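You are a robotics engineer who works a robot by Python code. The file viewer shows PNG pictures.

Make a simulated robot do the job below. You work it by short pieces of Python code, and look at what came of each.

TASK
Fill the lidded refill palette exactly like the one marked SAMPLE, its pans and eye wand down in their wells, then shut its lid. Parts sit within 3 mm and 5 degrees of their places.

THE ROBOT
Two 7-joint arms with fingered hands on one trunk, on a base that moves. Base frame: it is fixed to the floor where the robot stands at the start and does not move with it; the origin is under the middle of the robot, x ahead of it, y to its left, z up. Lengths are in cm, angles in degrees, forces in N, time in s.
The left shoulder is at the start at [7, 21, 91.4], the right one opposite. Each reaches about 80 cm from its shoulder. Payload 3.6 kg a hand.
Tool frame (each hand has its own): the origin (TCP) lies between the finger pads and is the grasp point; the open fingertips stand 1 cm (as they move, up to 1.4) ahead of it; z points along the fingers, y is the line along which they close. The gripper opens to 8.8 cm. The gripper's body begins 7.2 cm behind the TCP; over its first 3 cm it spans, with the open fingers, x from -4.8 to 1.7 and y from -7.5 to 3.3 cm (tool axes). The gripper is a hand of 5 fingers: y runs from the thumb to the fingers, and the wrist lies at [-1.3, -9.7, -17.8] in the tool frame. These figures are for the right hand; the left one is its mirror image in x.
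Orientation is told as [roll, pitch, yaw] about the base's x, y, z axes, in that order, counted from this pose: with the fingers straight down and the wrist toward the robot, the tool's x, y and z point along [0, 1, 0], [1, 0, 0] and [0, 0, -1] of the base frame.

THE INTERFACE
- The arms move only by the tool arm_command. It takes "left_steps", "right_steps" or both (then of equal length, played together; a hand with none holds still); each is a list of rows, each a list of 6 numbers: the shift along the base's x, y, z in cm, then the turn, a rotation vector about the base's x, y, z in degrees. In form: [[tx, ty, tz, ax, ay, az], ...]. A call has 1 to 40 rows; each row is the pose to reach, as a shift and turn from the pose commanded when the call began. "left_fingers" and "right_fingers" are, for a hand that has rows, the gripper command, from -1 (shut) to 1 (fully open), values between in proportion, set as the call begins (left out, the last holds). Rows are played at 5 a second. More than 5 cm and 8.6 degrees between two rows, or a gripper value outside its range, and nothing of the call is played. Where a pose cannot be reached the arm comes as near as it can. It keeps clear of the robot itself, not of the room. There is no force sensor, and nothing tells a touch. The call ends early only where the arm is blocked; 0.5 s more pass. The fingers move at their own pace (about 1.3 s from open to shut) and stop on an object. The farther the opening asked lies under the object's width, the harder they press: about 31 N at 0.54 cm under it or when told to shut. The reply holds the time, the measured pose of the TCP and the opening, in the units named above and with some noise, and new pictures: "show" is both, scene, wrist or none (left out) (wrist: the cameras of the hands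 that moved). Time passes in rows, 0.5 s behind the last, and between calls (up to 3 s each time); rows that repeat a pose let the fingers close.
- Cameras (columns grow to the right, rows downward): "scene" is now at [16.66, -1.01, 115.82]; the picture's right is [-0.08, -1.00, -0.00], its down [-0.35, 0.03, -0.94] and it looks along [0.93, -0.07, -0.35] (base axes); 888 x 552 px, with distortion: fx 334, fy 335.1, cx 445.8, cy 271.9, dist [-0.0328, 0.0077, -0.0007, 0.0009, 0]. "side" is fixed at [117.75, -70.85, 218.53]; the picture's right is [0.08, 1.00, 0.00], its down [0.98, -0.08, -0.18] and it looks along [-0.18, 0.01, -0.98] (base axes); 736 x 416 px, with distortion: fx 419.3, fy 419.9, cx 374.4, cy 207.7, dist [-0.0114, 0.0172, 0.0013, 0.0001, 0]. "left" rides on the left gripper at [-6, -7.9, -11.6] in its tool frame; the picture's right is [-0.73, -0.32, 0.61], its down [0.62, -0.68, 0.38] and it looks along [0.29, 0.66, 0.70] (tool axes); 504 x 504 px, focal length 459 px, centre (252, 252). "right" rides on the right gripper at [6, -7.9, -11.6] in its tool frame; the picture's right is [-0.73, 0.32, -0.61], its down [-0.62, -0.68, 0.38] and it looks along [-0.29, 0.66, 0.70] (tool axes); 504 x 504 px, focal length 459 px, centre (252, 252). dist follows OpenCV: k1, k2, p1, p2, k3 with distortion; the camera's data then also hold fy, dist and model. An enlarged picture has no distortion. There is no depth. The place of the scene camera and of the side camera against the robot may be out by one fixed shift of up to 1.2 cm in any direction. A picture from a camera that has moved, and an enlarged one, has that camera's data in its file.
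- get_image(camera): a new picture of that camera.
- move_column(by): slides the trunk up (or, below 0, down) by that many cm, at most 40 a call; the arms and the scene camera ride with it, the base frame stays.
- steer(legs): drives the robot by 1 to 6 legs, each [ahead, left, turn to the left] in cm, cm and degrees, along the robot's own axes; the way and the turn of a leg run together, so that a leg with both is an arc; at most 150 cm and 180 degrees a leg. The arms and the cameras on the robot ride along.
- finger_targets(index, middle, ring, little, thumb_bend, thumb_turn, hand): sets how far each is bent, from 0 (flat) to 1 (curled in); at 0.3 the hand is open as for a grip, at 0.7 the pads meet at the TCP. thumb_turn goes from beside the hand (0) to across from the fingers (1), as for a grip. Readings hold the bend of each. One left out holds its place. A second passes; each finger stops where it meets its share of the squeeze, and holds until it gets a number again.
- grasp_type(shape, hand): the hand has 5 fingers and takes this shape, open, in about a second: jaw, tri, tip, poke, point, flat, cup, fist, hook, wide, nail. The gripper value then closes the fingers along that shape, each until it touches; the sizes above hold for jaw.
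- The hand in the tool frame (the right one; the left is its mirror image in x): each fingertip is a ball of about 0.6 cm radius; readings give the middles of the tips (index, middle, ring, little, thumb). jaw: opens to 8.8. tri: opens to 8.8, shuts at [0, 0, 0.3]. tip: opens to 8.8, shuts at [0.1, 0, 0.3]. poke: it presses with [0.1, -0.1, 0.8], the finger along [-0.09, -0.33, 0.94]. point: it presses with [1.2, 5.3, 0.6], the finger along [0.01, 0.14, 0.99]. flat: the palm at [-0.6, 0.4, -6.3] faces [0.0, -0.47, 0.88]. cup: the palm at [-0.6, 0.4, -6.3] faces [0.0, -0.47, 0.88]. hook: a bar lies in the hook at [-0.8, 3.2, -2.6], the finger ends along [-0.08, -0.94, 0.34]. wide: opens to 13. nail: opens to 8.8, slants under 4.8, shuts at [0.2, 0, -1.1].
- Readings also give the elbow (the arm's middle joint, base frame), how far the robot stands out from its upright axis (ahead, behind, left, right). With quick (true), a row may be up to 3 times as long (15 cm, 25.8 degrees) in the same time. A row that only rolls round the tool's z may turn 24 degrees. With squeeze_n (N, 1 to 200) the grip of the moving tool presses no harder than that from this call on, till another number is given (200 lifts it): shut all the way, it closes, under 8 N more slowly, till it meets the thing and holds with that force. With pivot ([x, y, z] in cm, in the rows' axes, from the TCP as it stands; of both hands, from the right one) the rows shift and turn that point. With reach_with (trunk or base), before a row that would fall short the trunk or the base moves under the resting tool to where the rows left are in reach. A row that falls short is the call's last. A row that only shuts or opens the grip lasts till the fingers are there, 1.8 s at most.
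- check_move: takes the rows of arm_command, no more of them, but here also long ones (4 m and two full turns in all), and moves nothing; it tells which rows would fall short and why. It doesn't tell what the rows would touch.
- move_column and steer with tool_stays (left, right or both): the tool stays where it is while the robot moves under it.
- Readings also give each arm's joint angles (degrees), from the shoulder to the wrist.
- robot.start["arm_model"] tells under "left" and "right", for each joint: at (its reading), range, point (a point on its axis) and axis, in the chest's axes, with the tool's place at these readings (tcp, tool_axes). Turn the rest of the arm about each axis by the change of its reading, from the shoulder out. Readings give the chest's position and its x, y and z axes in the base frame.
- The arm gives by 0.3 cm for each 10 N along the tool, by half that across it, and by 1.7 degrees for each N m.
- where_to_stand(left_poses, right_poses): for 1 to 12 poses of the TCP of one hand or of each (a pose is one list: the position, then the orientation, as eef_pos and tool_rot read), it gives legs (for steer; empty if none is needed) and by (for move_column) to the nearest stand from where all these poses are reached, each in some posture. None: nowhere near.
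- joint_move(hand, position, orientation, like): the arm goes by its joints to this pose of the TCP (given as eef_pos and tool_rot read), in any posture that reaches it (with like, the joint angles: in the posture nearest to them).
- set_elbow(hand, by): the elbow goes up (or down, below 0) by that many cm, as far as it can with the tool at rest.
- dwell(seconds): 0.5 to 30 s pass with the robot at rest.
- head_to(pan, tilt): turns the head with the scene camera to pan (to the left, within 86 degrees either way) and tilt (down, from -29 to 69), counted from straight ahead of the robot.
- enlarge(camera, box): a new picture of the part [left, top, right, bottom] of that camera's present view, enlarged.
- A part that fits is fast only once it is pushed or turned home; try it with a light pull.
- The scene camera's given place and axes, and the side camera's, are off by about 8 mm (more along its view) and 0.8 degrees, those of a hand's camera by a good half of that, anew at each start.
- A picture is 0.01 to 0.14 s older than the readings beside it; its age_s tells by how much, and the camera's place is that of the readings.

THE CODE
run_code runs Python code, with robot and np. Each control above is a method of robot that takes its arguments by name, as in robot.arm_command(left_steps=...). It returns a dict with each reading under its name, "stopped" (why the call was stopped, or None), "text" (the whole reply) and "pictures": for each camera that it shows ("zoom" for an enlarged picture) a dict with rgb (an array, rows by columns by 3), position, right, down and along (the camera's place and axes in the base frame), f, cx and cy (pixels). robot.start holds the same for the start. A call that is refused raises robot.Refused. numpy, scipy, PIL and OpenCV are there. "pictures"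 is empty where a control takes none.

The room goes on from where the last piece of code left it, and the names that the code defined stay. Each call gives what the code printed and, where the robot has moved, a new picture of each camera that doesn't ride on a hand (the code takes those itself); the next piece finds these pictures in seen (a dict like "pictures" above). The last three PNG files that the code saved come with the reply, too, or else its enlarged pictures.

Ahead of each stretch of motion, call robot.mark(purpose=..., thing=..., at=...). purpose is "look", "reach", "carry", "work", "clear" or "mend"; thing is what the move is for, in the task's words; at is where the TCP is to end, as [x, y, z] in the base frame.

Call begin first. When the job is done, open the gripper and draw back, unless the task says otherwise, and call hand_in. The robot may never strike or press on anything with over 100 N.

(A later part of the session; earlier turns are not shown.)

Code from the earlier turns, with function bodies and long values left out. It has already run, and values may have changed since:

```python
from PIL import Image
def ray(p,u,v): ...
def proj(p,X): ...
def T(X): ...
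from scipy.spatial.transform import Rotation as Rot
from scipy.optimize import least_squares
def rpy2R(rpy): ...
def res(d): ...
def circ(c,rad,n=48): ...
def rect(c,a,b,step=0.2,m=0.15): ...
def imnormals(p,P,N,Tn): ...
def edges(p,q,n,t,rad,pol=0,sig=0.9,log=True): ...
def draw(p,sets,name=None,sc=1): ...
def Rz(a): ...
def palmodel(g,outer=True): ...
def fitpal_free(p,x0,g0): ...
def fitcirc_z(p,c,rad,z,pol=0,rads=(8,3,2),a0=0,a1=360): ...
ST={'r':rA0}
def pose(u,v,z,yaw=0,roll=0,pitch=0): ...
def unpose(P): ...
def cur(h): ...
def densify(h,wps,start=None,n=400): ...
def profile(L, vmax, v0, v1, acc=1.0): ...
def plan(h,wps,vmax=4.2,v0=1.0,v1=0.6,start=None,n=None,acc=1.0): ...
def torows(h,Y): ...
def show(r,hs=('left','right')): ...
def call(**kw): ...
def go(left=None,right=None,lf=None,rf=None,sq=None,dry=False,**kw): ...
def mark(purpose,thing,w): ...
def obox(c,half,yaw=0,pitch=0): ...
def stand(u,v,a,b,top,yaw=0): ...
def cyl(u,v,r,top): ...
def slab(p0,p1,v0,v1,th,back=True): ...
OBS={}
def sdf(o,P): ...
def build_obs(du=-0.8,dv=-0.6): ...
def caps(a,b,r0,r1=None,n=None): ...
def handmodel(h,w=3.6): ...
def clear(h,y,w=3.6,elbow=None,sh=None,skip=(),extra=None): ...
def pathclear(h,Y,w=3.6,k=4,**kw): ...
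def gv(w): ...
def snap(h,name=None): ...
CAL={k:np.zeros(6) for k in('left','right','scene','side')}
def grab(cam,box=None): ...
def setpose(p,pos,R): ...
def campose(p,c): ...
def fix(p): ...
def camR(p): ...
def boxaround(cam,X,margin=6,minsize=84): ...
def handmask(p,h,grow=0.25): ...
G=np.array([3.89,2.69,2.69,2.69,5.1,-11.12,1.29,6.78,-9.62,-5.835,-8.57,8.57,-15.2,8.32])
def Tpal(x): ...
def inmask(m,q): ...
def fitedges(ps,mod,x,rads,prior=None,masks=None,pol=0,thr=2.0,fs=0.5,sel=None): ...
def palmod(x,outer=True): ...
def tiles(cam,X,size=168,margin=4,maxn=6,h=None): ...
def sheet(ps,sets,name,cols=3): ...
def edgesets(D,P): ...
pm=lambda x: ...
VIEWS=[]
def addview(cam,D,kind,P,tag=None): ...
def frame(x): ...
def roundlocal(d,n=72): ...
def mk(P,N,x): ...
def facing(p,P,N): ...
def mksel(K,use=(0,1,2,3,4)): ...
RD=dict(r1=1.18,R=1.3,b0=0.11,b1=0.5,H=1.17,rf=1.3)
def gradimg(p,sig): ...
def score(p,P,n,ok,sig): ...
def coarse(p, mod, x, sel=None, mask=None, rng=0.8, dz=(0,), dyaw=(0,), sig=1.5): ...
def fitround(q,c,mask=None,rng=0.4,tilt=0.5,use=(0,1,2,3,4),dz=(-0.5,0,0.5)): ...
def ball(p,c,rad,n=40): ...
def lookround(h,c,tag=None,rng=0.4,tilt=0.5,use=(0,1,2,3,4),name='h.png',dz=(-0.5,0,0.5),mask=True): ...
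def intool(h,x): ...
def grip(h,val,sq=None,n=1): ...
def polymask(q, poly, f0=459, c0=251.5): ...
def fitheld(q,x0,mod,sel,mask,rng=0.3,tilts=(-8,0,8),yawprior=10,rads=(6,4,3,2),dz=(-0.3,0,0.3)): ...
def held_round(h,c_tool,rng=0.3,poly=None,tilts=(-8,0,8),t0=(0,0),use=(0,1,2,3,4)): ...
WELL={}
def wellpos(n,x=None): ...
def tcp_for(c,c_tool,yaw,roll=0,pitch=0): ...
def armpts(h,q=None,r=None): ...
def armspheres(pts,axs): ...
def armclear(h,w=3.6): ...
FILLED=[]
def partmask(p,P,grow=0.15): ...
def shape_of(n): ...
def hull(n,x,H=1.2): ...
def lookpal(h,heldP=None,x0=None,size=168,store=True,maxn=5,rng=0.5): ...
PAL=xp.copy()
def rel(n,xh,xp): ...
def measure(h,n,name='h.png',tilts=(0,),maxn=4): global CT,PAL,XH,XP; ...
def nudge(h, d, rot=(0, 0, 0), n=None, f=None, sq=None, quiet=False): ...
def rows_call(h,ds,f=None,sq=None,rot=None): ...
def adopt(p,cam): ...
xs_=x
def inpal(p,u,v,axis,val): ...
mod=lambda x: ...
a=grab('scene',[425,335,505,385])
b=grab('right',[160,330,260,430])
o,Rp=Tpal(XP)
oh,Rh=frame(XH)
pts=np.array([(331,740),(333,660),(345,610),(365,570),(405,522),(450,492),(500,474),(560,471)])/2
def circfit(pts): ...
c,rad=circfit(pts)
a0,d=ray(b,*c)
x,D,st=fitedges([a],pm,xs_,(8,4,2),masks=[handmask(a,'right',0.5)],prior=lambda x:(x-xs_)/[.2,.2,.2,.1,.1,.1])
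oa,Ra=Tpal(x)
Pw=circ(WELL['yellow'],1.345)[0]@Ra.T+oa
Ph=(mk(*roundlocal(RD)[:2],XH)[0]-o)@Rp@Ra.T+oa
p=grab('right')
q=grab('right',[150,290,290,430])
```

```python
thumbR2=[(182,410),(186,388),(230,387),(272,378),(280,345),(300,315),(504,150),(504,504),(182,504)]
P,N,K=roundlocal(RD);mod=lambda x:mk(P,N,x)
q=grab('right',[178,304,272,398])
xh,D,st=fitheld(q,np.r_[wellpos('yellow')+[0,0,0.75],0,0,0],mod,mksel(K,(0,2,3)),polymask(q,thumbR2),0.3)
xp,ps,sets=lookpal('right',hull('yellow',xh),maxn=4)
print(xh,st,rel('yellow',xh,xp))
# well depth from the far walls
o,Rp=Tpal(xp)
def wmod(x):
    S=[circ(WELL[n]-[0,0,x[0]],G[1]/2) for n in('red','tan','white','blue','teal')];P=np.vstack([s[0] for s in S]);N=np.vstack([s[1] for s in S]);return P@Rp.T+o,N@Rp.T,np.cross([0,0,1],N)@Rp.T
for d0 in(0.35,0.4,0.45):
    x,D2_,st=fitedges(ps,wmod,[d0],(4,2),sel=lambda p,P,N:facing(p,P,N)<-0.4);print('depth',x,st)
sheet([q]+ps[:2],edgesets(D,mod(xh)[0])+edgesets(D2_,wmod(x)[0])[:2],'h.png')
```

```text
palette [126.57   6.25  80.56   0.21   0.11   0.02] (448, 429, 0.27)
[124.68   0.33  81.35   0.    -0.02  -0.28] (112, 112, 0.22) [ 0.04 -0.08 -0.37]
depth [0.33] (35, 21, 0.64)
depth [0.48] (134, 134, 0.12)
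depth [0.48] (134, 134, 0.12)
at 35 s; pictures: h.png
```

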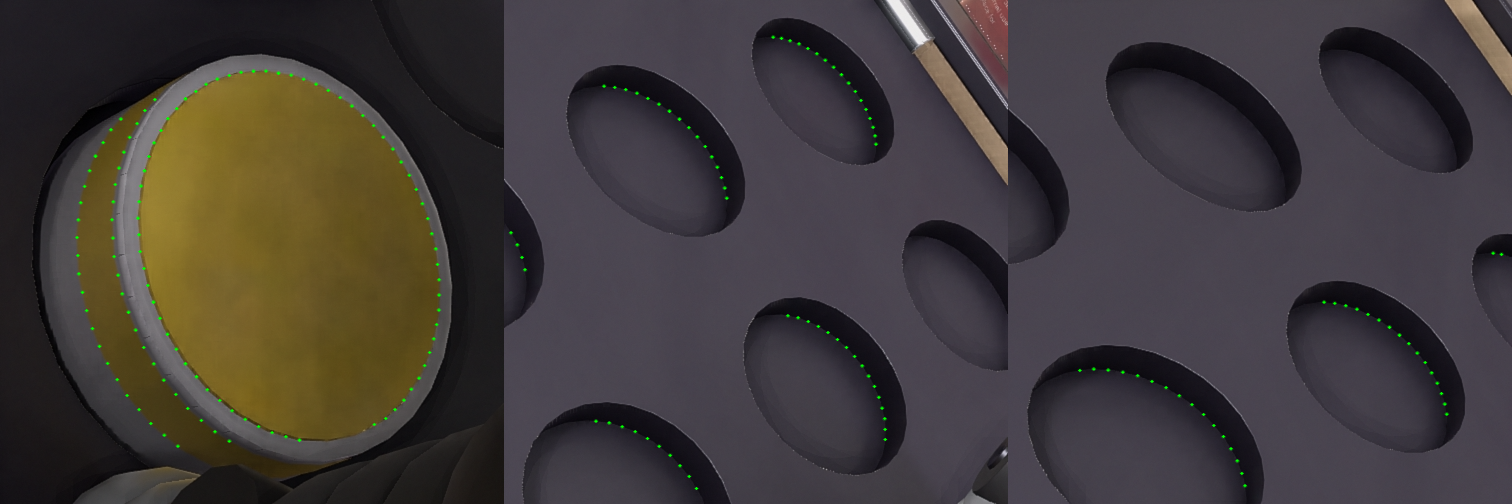

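```python
FILLED.append('yellow');HB=1.27;SEAT=0.79
MP={'right':np.array([6,-7.9,-11.6]),'left':np.array([-6,-7.9,-11.6])};MS={'right':[],'left':[]};POSE={}
def reading(h): r=ST['r'];return np.array(r[h+'_eef_pos'],float),rpy2R(r[h+'_tool_rot'])
def sync(h):
    p=grab(h);pos,R=reading(h);MS[h].append((R.T@p['Rn'],R.T@(p['pn']-pos)))
    M=Rot.from_matrix(np.array([m[0] for m in MS[h]])).mean().as_matrix()
    Rt=p['Rn']@M.T;POSE[h]=(p['pn']-Rt@MP[h],Rt,id(ST['r']));ST.setdefault('keep',[]).append(ST['r']);return p
def cur(h):
    if h not in POSE or POSE[h][2]!=id(ST['r']): sync(h)
    return POSE[h][0],POSE[h][1]
CAL['right'][:3]=-0.53*np.array([-0.011,0.18,0.984])
print(unpose(cur('right')),unpose(reading('right')),MS['right'][-1][1])
xp,ps,sets=lookpal('right',maxn=3,x0=PAL+[-0.36,0.1,0.4,0,0,0],store=False);PAL=np.r_[xp[:4],0,0]
PITCH=-3.0
EST={'orange':np.array([107.9,17.5,80.75])+T(-0.53*pose(0,0,0,35,0,-3)[1]@np.array([-0.39,0.52,0.76]))};print(EST)
GT=np.array([0,-0.04,0.12])
y=unpose(cur('right'));tg=tcp_for(EST['orange']+[0,0,2.5],GT,32,0,PITCH)
W=[(y[0],y[1],y[2]+2.5,*y[3:]),(119,6,88.5,24,0,PITCH),(109,16,87,31,0,PITCH),tg]
mark('reach','orange round pan',EST['orange'])
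Y=go(right=W,dry=True);pathclear('right',Y['right'],4.2)
r=go(right=W,rf=gv(3.9));armclear('right')
x,q1,D1_,P1=lookround('right',EST['orange'],'orange')
```

```text
[124.78   0.51  82.25  19.9   -0.4   -3.2 ] [124.61   0.68  82.21  19.9   -0.4   -3.2 ] [  5.78  -7.8  -11.63]
palette [126.22   6.35  80.94   0.2    0.1    0.03] (344, 329, 0.29)
{'orange': array([107.54,  17.5 ,  81.14])}
12 rows; every row is in reach
right clearance [(1.66, 'palette', 'index', 0), (3.66, 'table', 'index', 0), (6.25, 'tray', 'index', 11), (7.42, 'pinkcube', 'thumb', 0)]
right [107.58  17.6   83.74  31.99   0.06  -2.85] w 3.93 elbow [106.87 -14.03 113.97] q [93.1, -1.3, -115.6, 112.3, 38.8, -66.1, 100.8]
t 37.7 chest [ 69.88   4.02 113.34] stopped None
right arm [(6.9, 'card', 'elbow'), (11.2, 'card', 'fore')] hand [(4.23, 'table', 'index'), (6.32, 'tray', 'index'), (7.68, 'jar', 'index')]
orange [107.55  17.48  81.11   0.     0.11  -0.25] (162, 158, 0.3)
at 38 s; pictures: scene, side, h.png
```

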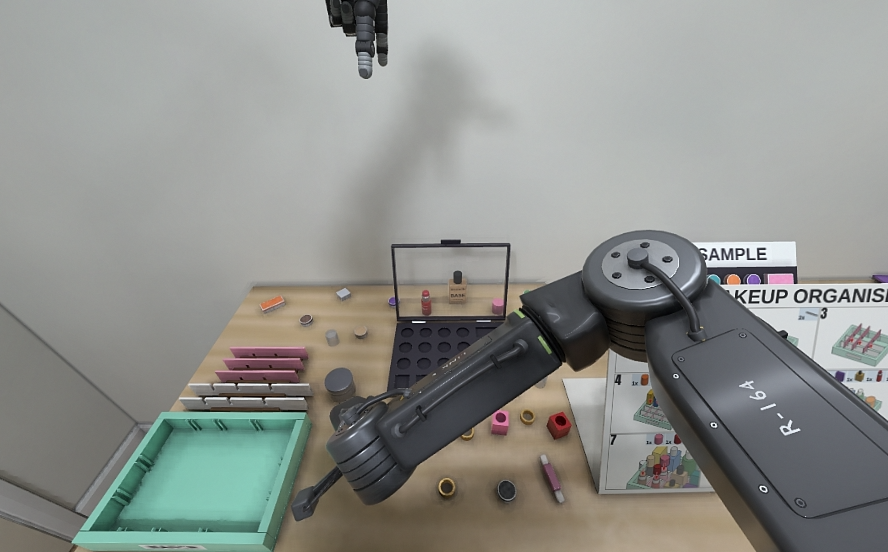

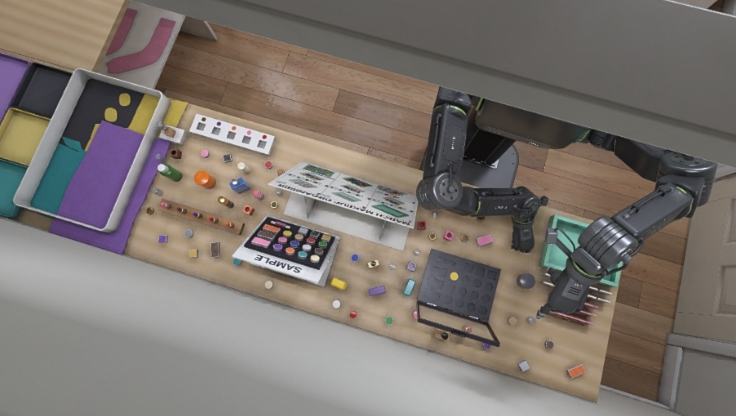

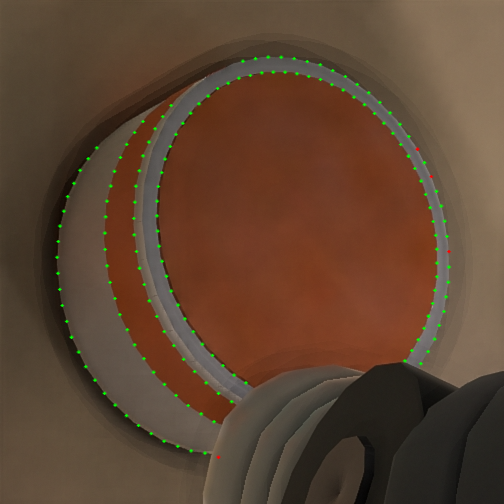

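```python
tg=tcp_for(x,GT,32,0,PITCH)
r=go(right=[tg],v0=0.9,v1=0.4,acc=0.5)
x,q1,D1_,P1=lookround('right',x,None,name=None);print('before',intool('right',x))
r=grip('right',-1,4)
XH,t,q2,s2_=held_round('right',intool('right',x)[0]+[0,-0.15,0],tilts=(0,));CT=t[0].copy()
p=grab('right');sheet([q1,q2,p],edgesets(D1_,P1)+[s2_,[]],'h.png');print(r['right_bend'])
```

```text
right [107.46  17.56  81.2   31.92  -0.07  -2.89] w 3.93 elbow [106.62 -14.47 110.68] q [86.6, -0.6, -115.8, 110.0, 33.7, -67.3, 98.9]
t 39.0 chest [ 69.74   4.08 113.47] stopped None
None [107.48  17.45  81.14  -0.     0.03  -0.29] (149, 142, 0.3)
before (array([-0.11, -0.04,  0.06]), array([ 0.  ,  0.05, -1.  ]))
t 40.5 w 2.21 tips [-0.07, 1.7, 0.42] [-0.03, -1.71, 0.33] [107.43  17.56  81.18  31.94  -0.04  -2.87]
held [107.57  17.48  81.14  -0.     0.13  -0.43] (137, 122, 0.25) tool [-0.14  0.07  0.05] [ 0.    0.04 -1.  ]
[0.59, 0.96, 0.98, 0.98, 0.61, 1.0]
at 41 s; pictures: scene, side, h.png
```

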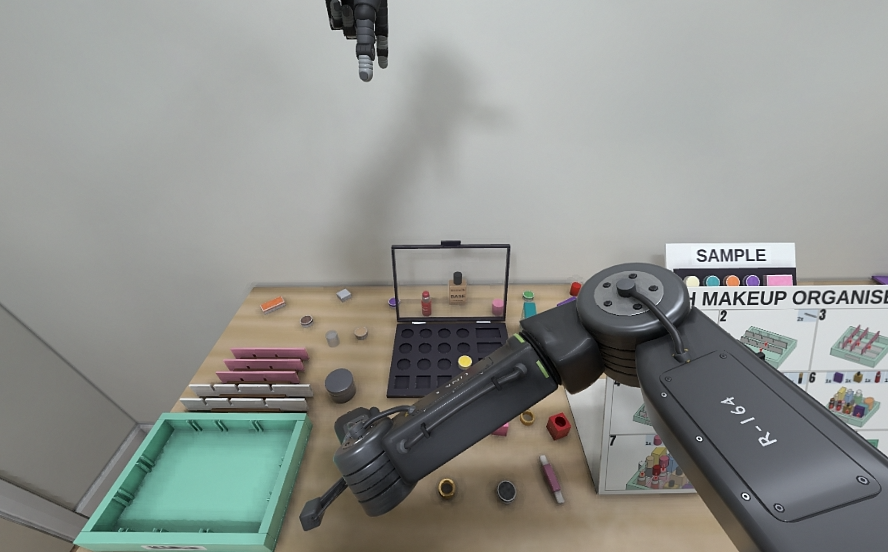

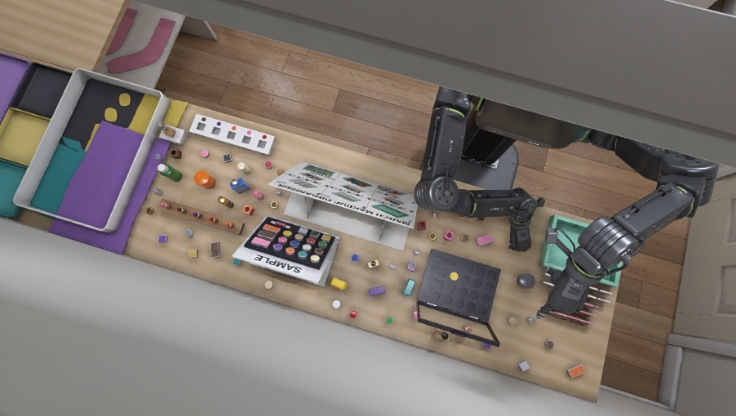

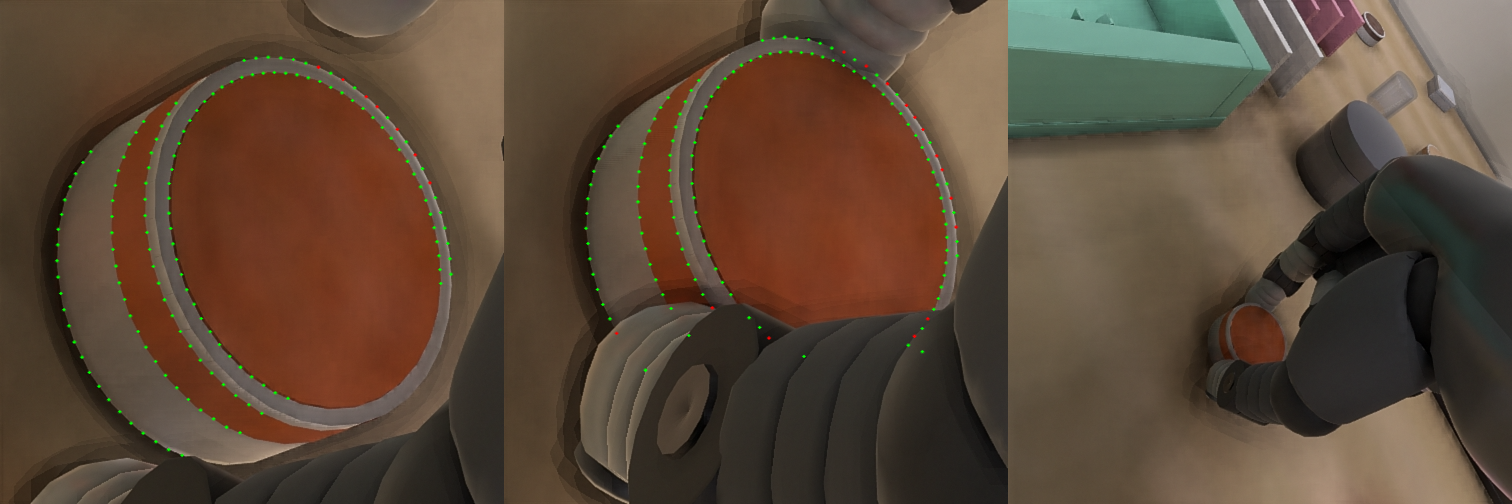

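```python
OBS.update(build_obs(-1.5,-0.2));OBS['palette']=stand(126.25,2.9,17.2,23.5,81.8)
def thumbpoly(h,ytool,half=1.3):
    y0=355-31*(ytool-0.07-(half-1.3));x0=197+14*(ytool-0.07-(half-1.3))
    pl=[(x0-6,y0+24),(x0,y0+2),(230,y0-1),(272,y0-2),(276,335),(298,308),(504,150),(504,504),(x0-6,504)]
    return pl if h=='right' else [(503-a,b) for a,b in pl]
def held_round(h,c_tool,rng=0.3,tilts=(0,),t0=None,use=(0,1,2,3,4)):
    pos,R=cur(h);c=T(pos+R@np.array(c_tool));P,N,K=roundlocal(RD);mod=lambda x:mk(P,N,x)
    q=grab(h,boxaround(h,mod(np.r_[c,0,0,0])[0],12))
    x=np.r_[c,0,0,0]
    for it in range(2):
        m=polymask(q,thumbpoly(h,intool(h,x)[0][1]))
        x,D,st=fitheld(q,x,mod,mksel(K,use),m,rng if it==0 else 0.06,tilts if it==0 else (0,),dz=(-0.3,0,0.3) if it==0 else (0,))
    t=intool(h,x);print('held',x,st,'tool',t[0])
    return x,t,q,edgesets(D,mod(x)[0])[0]
for yw in (-5,0,5,10,15,20):
    print(yw,clear('right',tcp_for(wellpos('orange')+[0,0,0.95],CT,yw,0,PITCH),3.6)[:4])
y=unpose(cur('right'));tg=tcp_for(wellpos('orange')+[0,0,HB+1.2],CT,5,0,PITCH)
W=[(y[0],y[1],y[2]+2,*y[3:]),(115,12,87.5,22,0,PITCH),(128,5.5,86.5,8,0,PITCH),tg]
Y=go(right=W,dry=True);pathclear('right',Y['right'],2.4)
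```

```text
-5 [(0.63, 'palette', 'index'), (1.23, 'lidwin', 'tips'), (2.43, 'table', 'index'), (3.34, 'lipstick', 'index')]
0 [(0.63, 'palette', 'index'), (1.23, 'lidwin', 'tips'), (2.43, 'table', 'index'), (3.2, 'lipstick', 'index')]
5 [(0.63, 'palette', 'index'), (1.25, 'lidwin', 'tips'), (2.43, 'table', 'index'), (3.1, 'lipstick', 'index')]
10 [(0.63, 'palette', 'index'), (1.29, 'lidwin', 'tips'), (2.43, 'table', 'index'), (3.02, 'lipstick', 'index')]
15 [(0.63, 'palette', 'index'), (1.34, 'lidwin', 'tips'), (2.43, 'table', 'index'), (2.97, 'lipstick', 'index')]
20 [(0.63, 'palette', 'index'), (1.32, 'lidwin', 'curled'), (2.43, 'table', 'index'), (2.96, 'lipstick', 'index')]
12 rows; every row is in reach
right clearance [(1.86, 'lidwin', 'curled', 11), (2.11, 'palette', 'index', 11), (2.61, 'table', 'index', 0), (3.36, 'lipstick', 'index', 11)]
at 41 s; pictures: scene, side
```

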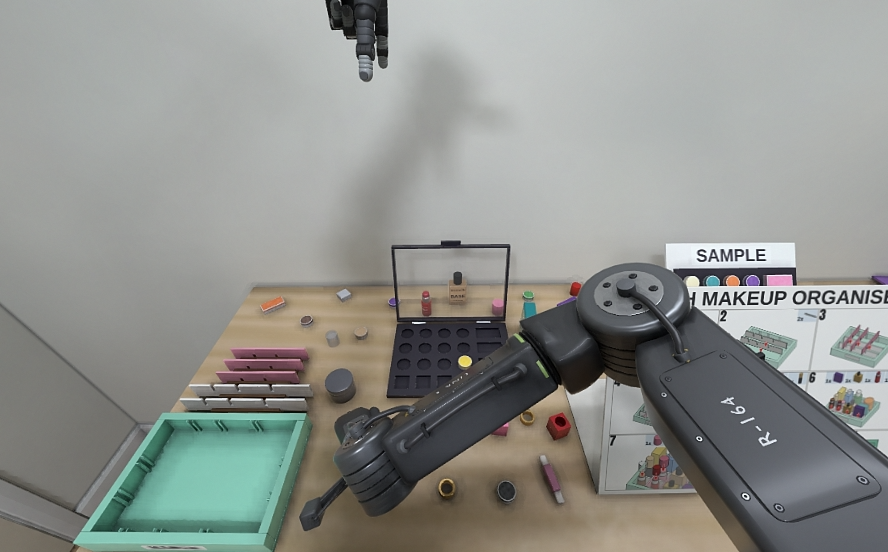

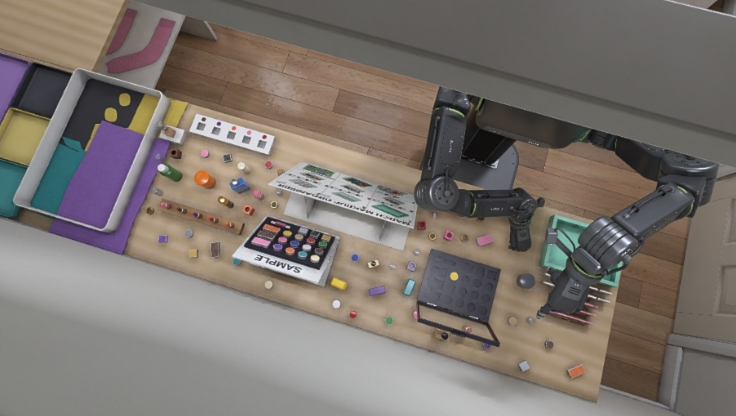

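```python
mark('carry','orange round pan',wellpos('orange'))
r=go(right=W,v0=0.7);armclear('right',2.4)
e=measure('right','orange',maxn=4)
```

```text
right [132.12   4.52  83.43   5.21   0.07  -3.39] w 2.08 elbow [106.78 -20.57 111.51] q [87.9, 11.1, -111.5, 76.3, 49.4, -53.5, 81.4]
t 43.8 chest [ 69.84   4.01 113.83] stopped None
right arm [(1.5, 'card', 'fore'), (5.4, 'card', 'elbow')] hand [(1.73, 'lidwin', 'curled'), (2.1, 'palette', 'index'), (3.27, 'lipstick', 'index')]
held [132.19   4.39  83.39   0.     0.9   -0.83] (103, 94, 0.28) tool [-0.14  0.05  0.04]
palette [126.25   6.49  80.89   0.25   0.09  -0.08] (212, 185, 0.4)
foot minus well [0.11, -0.159, 1.232]
at 44 s; pictures: scene, side, h.png
```

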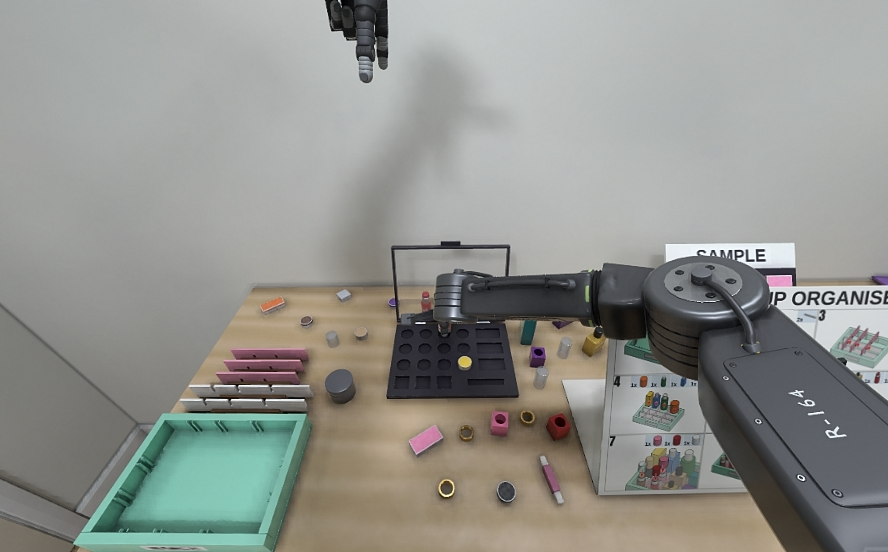

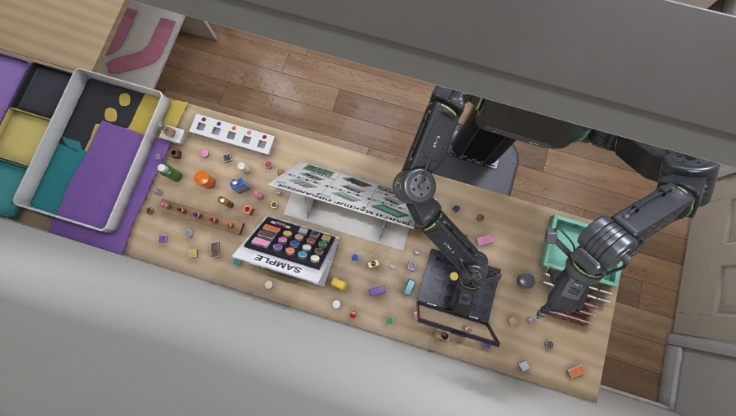

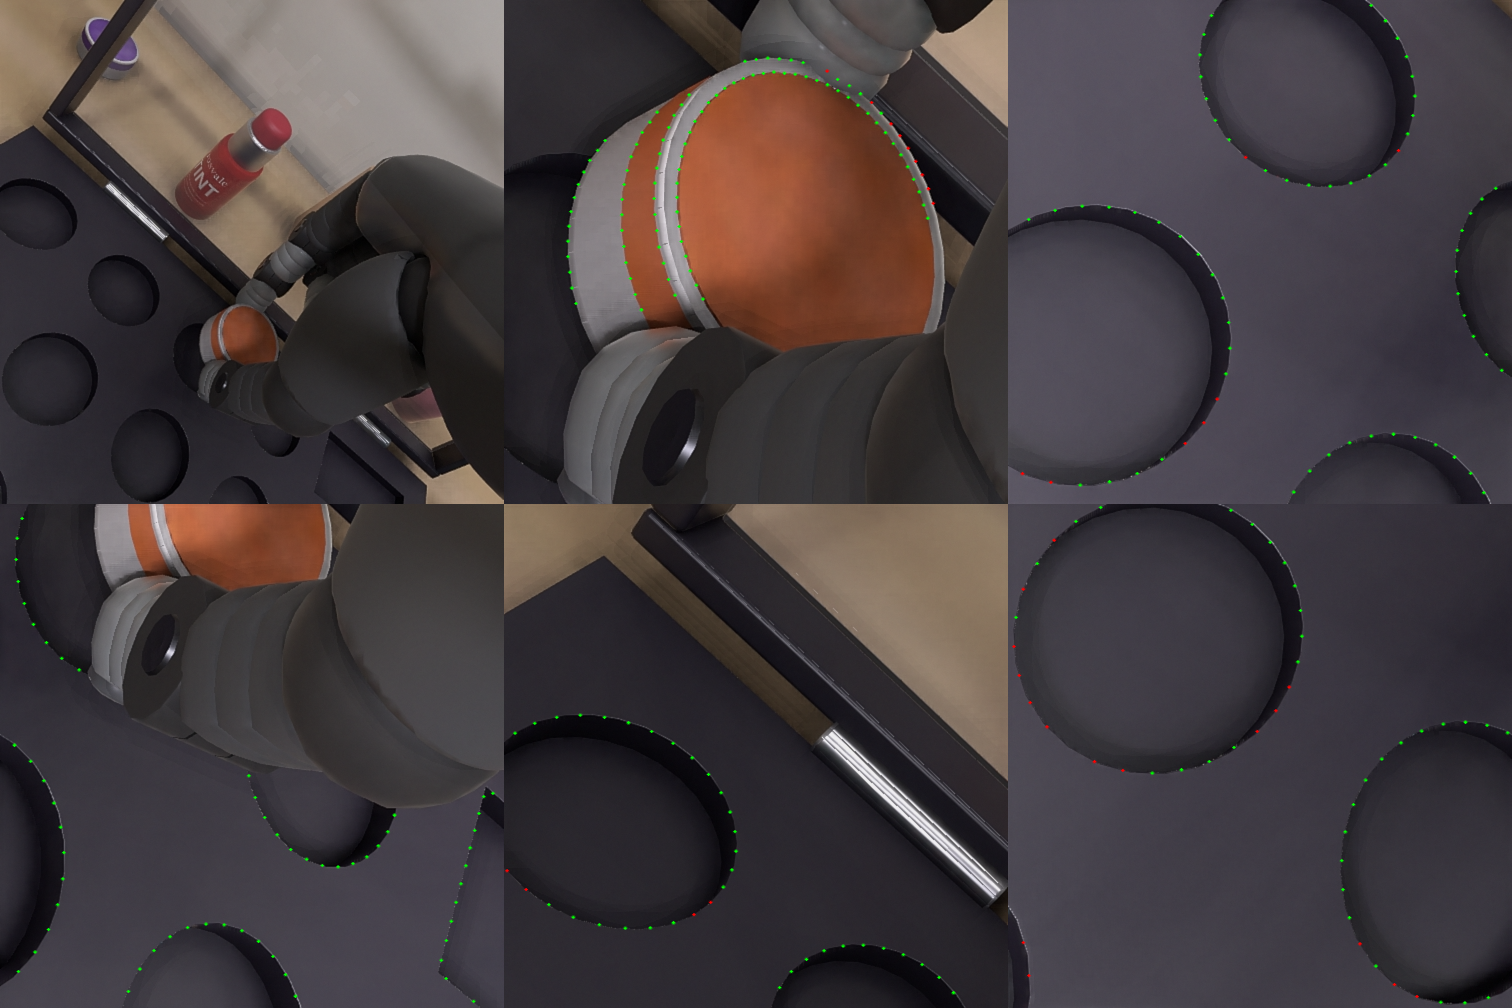

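```python
PV=[v for v in VIEWS if v['kind']=='pal']
def baG():
    idx=[1,2,3,4,5,6,7,8,9]
    def unpack(z):
        g=G.copy();g[idx]=z[:len(idx)];return g,z[len(idx):len(idx)+2],z[len(idx)+2:].reshape(-1,6)
    def f(z):
        g,sqo,xs=unpack(z);P,N=palmodel(g,False);P[3*(4*32+40):3*(4*32+40)+120,:2]+=sqo;out=[]
        for v,x in zip(PV,xs):
            o,R=Tpal(x);Pw=P@R.T+o
            for p,e,n,k in v['D']: out.append(((proj(p,Pw[k])-e)*n).sum(1))
        return np.concatenate(out)
    xs=[]
    for v in PV:
        def f1(x):
            o,R=Tpal(x);Pw=palmodel(G,False)[0]@R.T+o
            return np.concatenate([((proj(p,Pw[k])-e)*n).sum(1) for p,e,n,k in v['D']])
        xs.append(least_squares(f1,PAL,x_scale=0.1).x)
    z0=np.r_[G[idx],0,0,np.ravel(xs)];print(np.median(abs(f(z0))))
    s=least_squares(f,z0,loss='soft_l1',f_scale=0.4,x_scale=0.1,max_nfev=15);print(np.median(abs(s.fun)));return unpack(s.x)
g,sqo,xs=baG();print(np.round(g,3).tolist(),sqo);print(xs)
a=grab('side',[380,165,470,255]);Image.fromarray(a['rgb']).save('z0.png')
b=grab('scene',[560,240,700,340]);Image.fromarray(b['rgb']).save('z1.png')
```

```text
0.21593037010349567
0.17260003298603377
[3.89, 2.696, 2.714, 2.702, 5.105, -11.123, 1.313, 6.78, -9.624, -5.84, -8.57, 8.57, -15.2, 8.32] [-0.  0.]
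[[126.64   6.45  80.86   0.34   0.16  -0.18]
 [126.63   6.36  80.57   0.33   0.09  -0.1 ]
 [126.6    6.34  80.58   0.32   0.06  -0.05]
 [126.46   6.39  80.58   0.25   0.15   0.01]
 [126.54   6.47  80.63   0.24   0.1    0.01]
 [126.6    6.35  80.64   0.39   0.1   -0.06]
 [126.54   6.25  80.57   0.18   0.1   -0.  ]
 [126.57   6.25  80.56   0.19   0.1    0.  ]
 [126.25   6.48  80.88   0.26   0.08  -0.1 ]]
at 44 s; pictures: z0.png, z1.png
```

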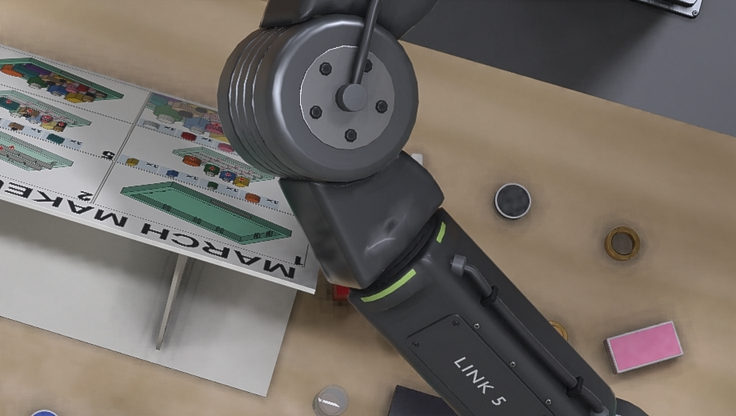

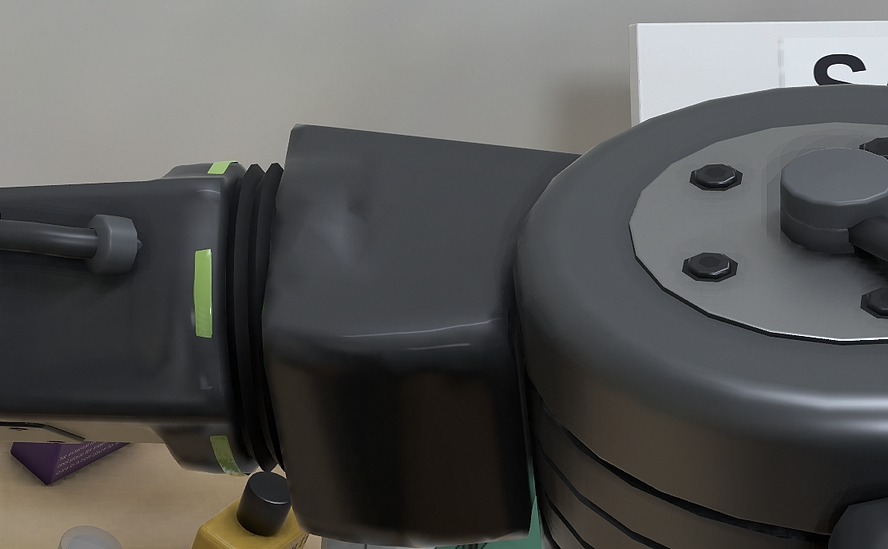

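```python
G=np.array([3.9,2.7,2.71,2.7,5.11,-11.15,1.31,6.8,-9.65,-5.855,-8.6,8.6,-15.25,8.35]);pit=G[0]
for i,row in ((1,['green','red','tan','yellow']),(2,['brown','white','blue','pink']),(3,['cream','teal','orange','purple'])):
    for j,n in enumerate(row): WELL[n]=np.array([(i-1.5)*pit,(1.5-j)*pit,0])
for j,n in enumerate(['goldsq','blacksq','silversq']): WELL[n]=np.array([-1.5*pit,(1.5-j)*pit,0])
for i,n in ((1,'orangerect'),(2,'brownrect'),(3,'pinkrect')): WELL[n]=np.array([(i-1.5)*pit,G[5],0])
WELL['wand']=np.array([G[9],G[8],0]);HB=1.3;SEAT=0.82
r=robot.set_elbow(hand='right',by=9);ST['r']=r;armclear('right',2.4)
e=measure('right','orange',maxn=4)
r=nudge('right',[-e[0],-e[1],0.3-e[2]],rot=(-0.4,0.6,0));armclear('right',2.4)
e=measure('right','orange',maxn=4)
```

```text
right arm [(7.8, 'card', 'fore'), (10.4, 'card', 'elbow')] hand [(1.67, 'lidwin', 'curled'), (2.23, 'palette', 'index'), (3.29, 'lipstick', 'index')]
held [132.27   4.22  83.49   0.     0.85  -0.63] (103, 93, 0.27) tool [-0.14  0.04  0.06]
palette [126.28   6.32  81.     0.41   0.11  -0.04] (209, 191, 0.34)
foot minus well [0.14, -0.165, 1.197]
t 46.0 right [131.92   4.68  82.53   5.27  -0.39  -2.75] moved [-0.3   0.33 -1.02] asked [-0.14  0.16 -0.9 ] w 2.37
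right arm [(6.9, 'card', 'fore'), (9.2, 'card', 'elbow')] hand [(1.18, 'palette', 'index'), (1.65, 'lidwin', 'curled'), (2.98, 'table', 'index')]
held [131.93   4.52  82.54   0.     0.09  -0.28] (103, 93, 0.25) tool [-0.17 -0.   -0.  ]
palette [126.23   6.45  80.91   0.27   0.06  -0.02] (225, 207, 0.35)
foot minus well [-0.152, -0.011, 0.329]
at 46 s; pictures: scene, side, h.png
```

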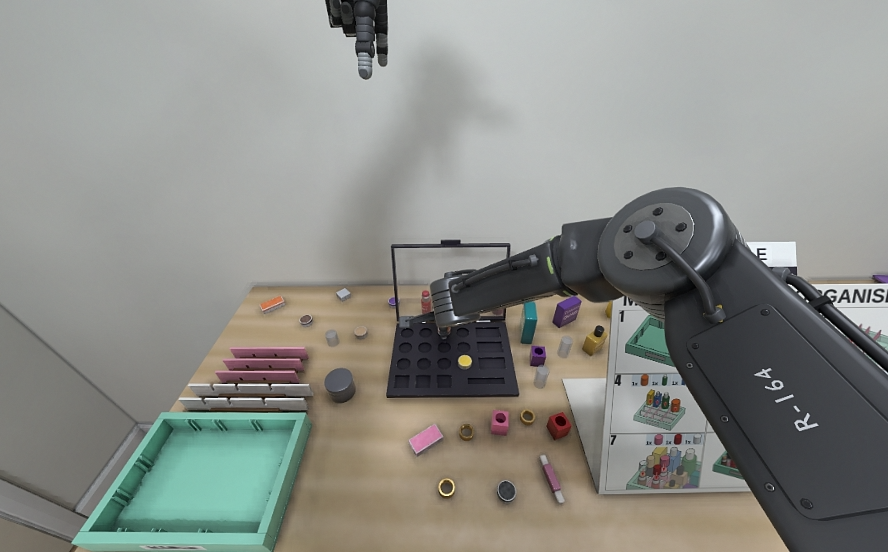

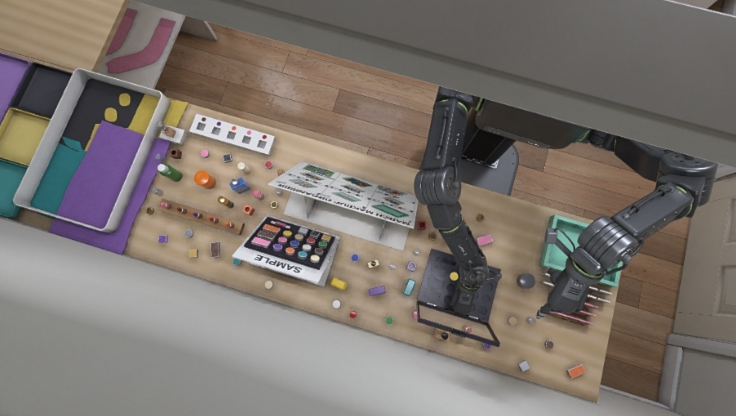

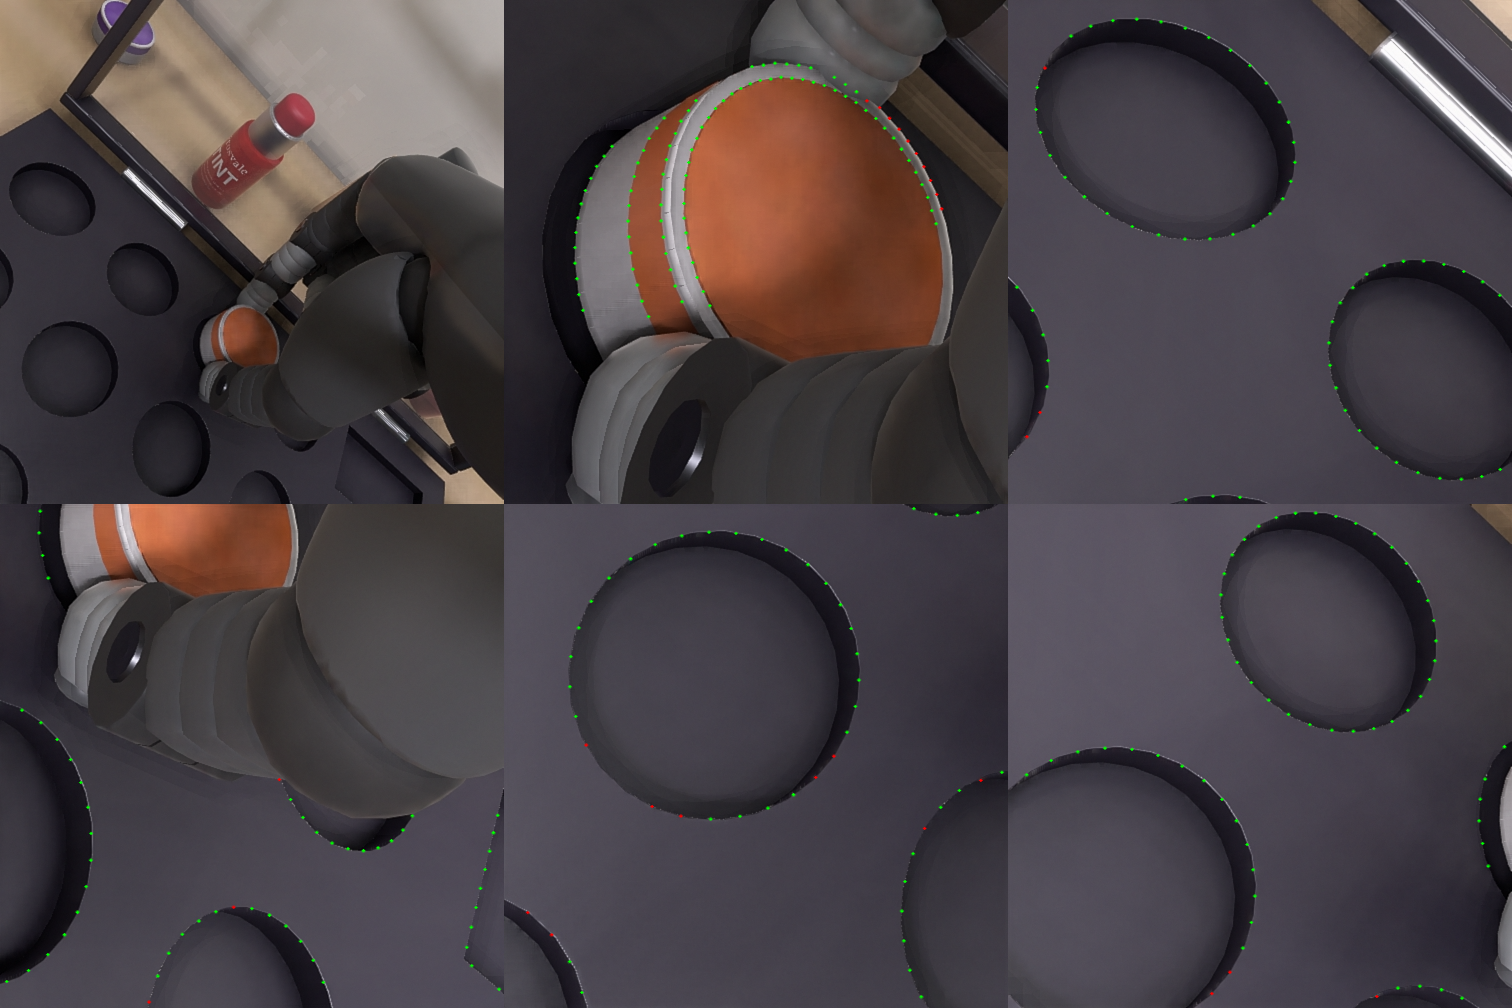

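```python
r=rows_call('right',[(-e[0],-e[1],0.1-e[2])])
e=measure('right','orange',maxn=4)
```

```text
t 46.8 right [132.03   4.62  82.37   5.21  -0.47  -2.76] moved [ 0.11 -0.06 -0.16] asked [ 0.15  0.01 -0.23] w 2.33
held [132.04   4.44  82.39   0.     0.12  -0.27] (101, 92, 0.28) tool [-0.18 -0.01 -0.02]
palette [126.12   6.38  80.95   0.25   0.02  -0.11] (222, 203, 0.36)
foot minus well [0.065, -0.017, 0.13]
at 47 s; pictures: scene, side, h.png
```

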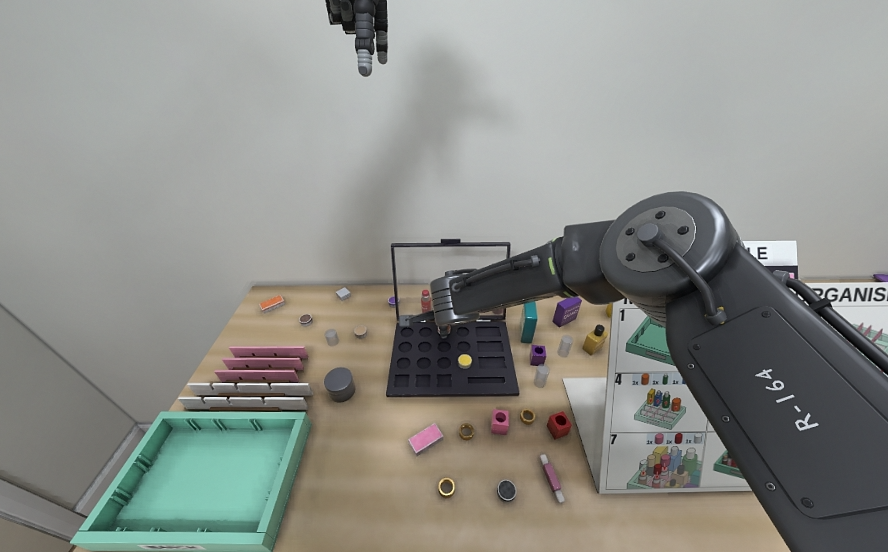

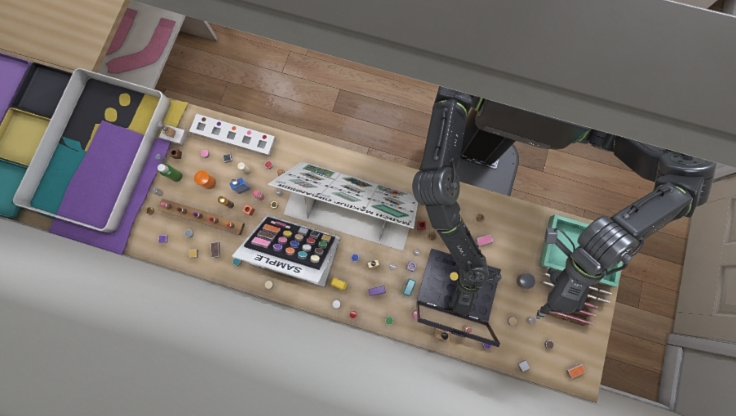

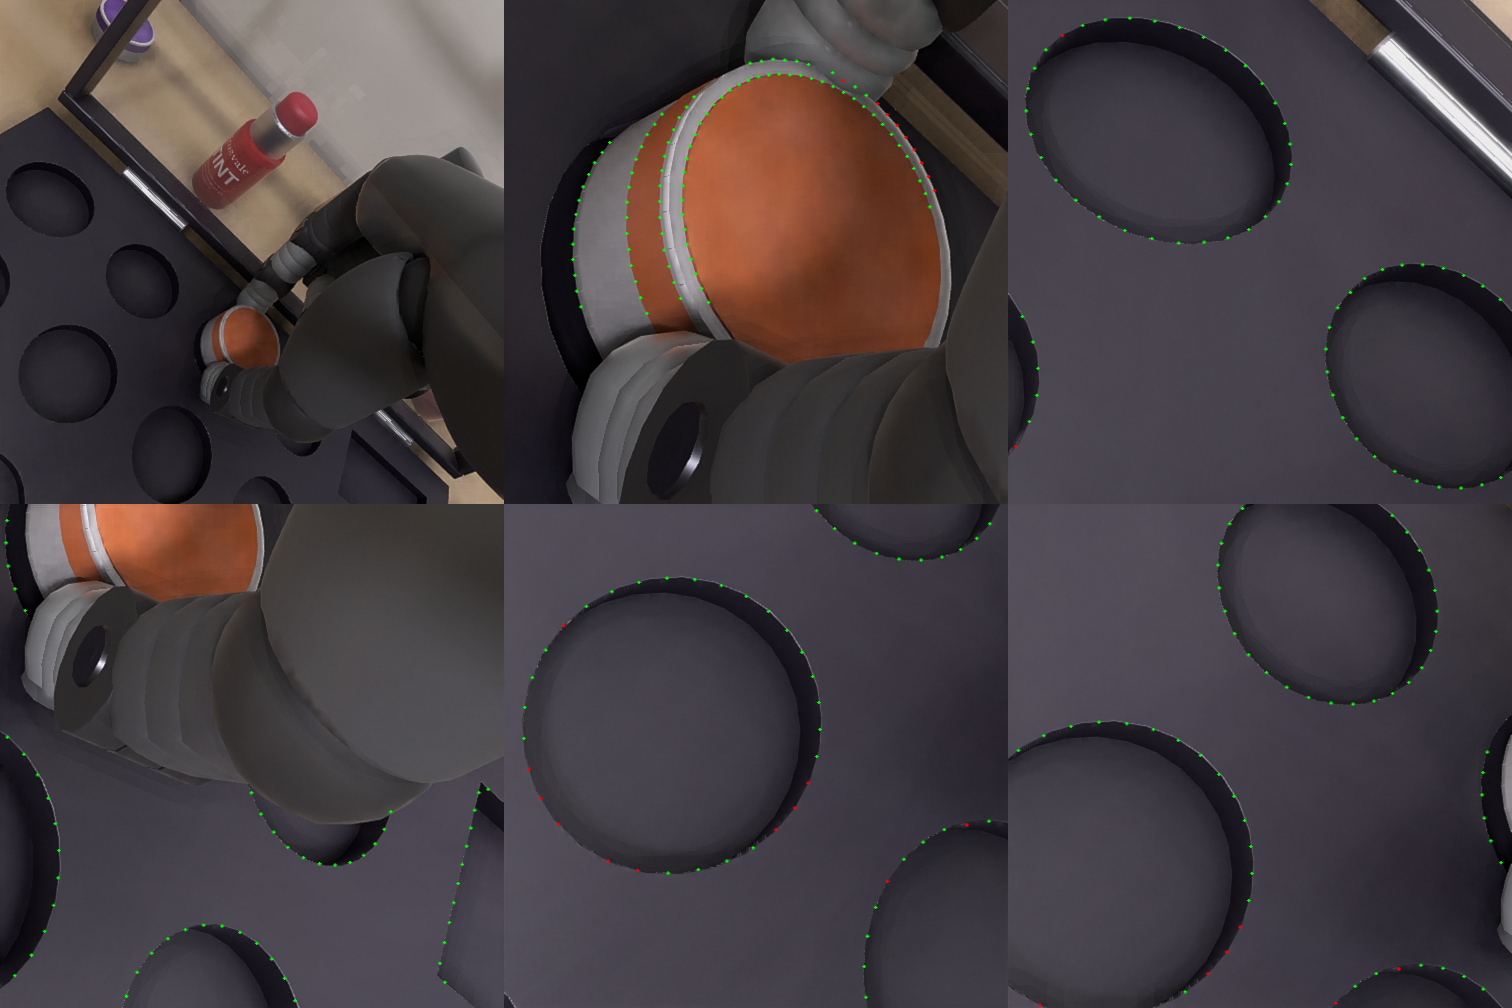

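```python
r=rows_call('right',[(-0.055,0.015,-0.15),(-0.055,0.015,-0.32),(-0.055,0.015,-0.48)])
e=measure('right','orange',maxn=4)
```

```text
t 47.9 right [132.06   4.77  82.1    5.2   -0.33  -2.76] moved [ 0.03  0.16 -0.27] asked [-0.06  0.01 -0.48] w 2.34
held [132.09   4.63  82.12   0.     0.45  -0.11] (101, 92, 0.28) tool [-0.15  0.02 -0.02]
palette [126.26   6.46  80.86   0.23   0.14  -0.07] (161, 146, 0.35)
foot minus well [-0.021, 0.106, -0.035]
at 48 s; pictures: scene, side, h.png
```

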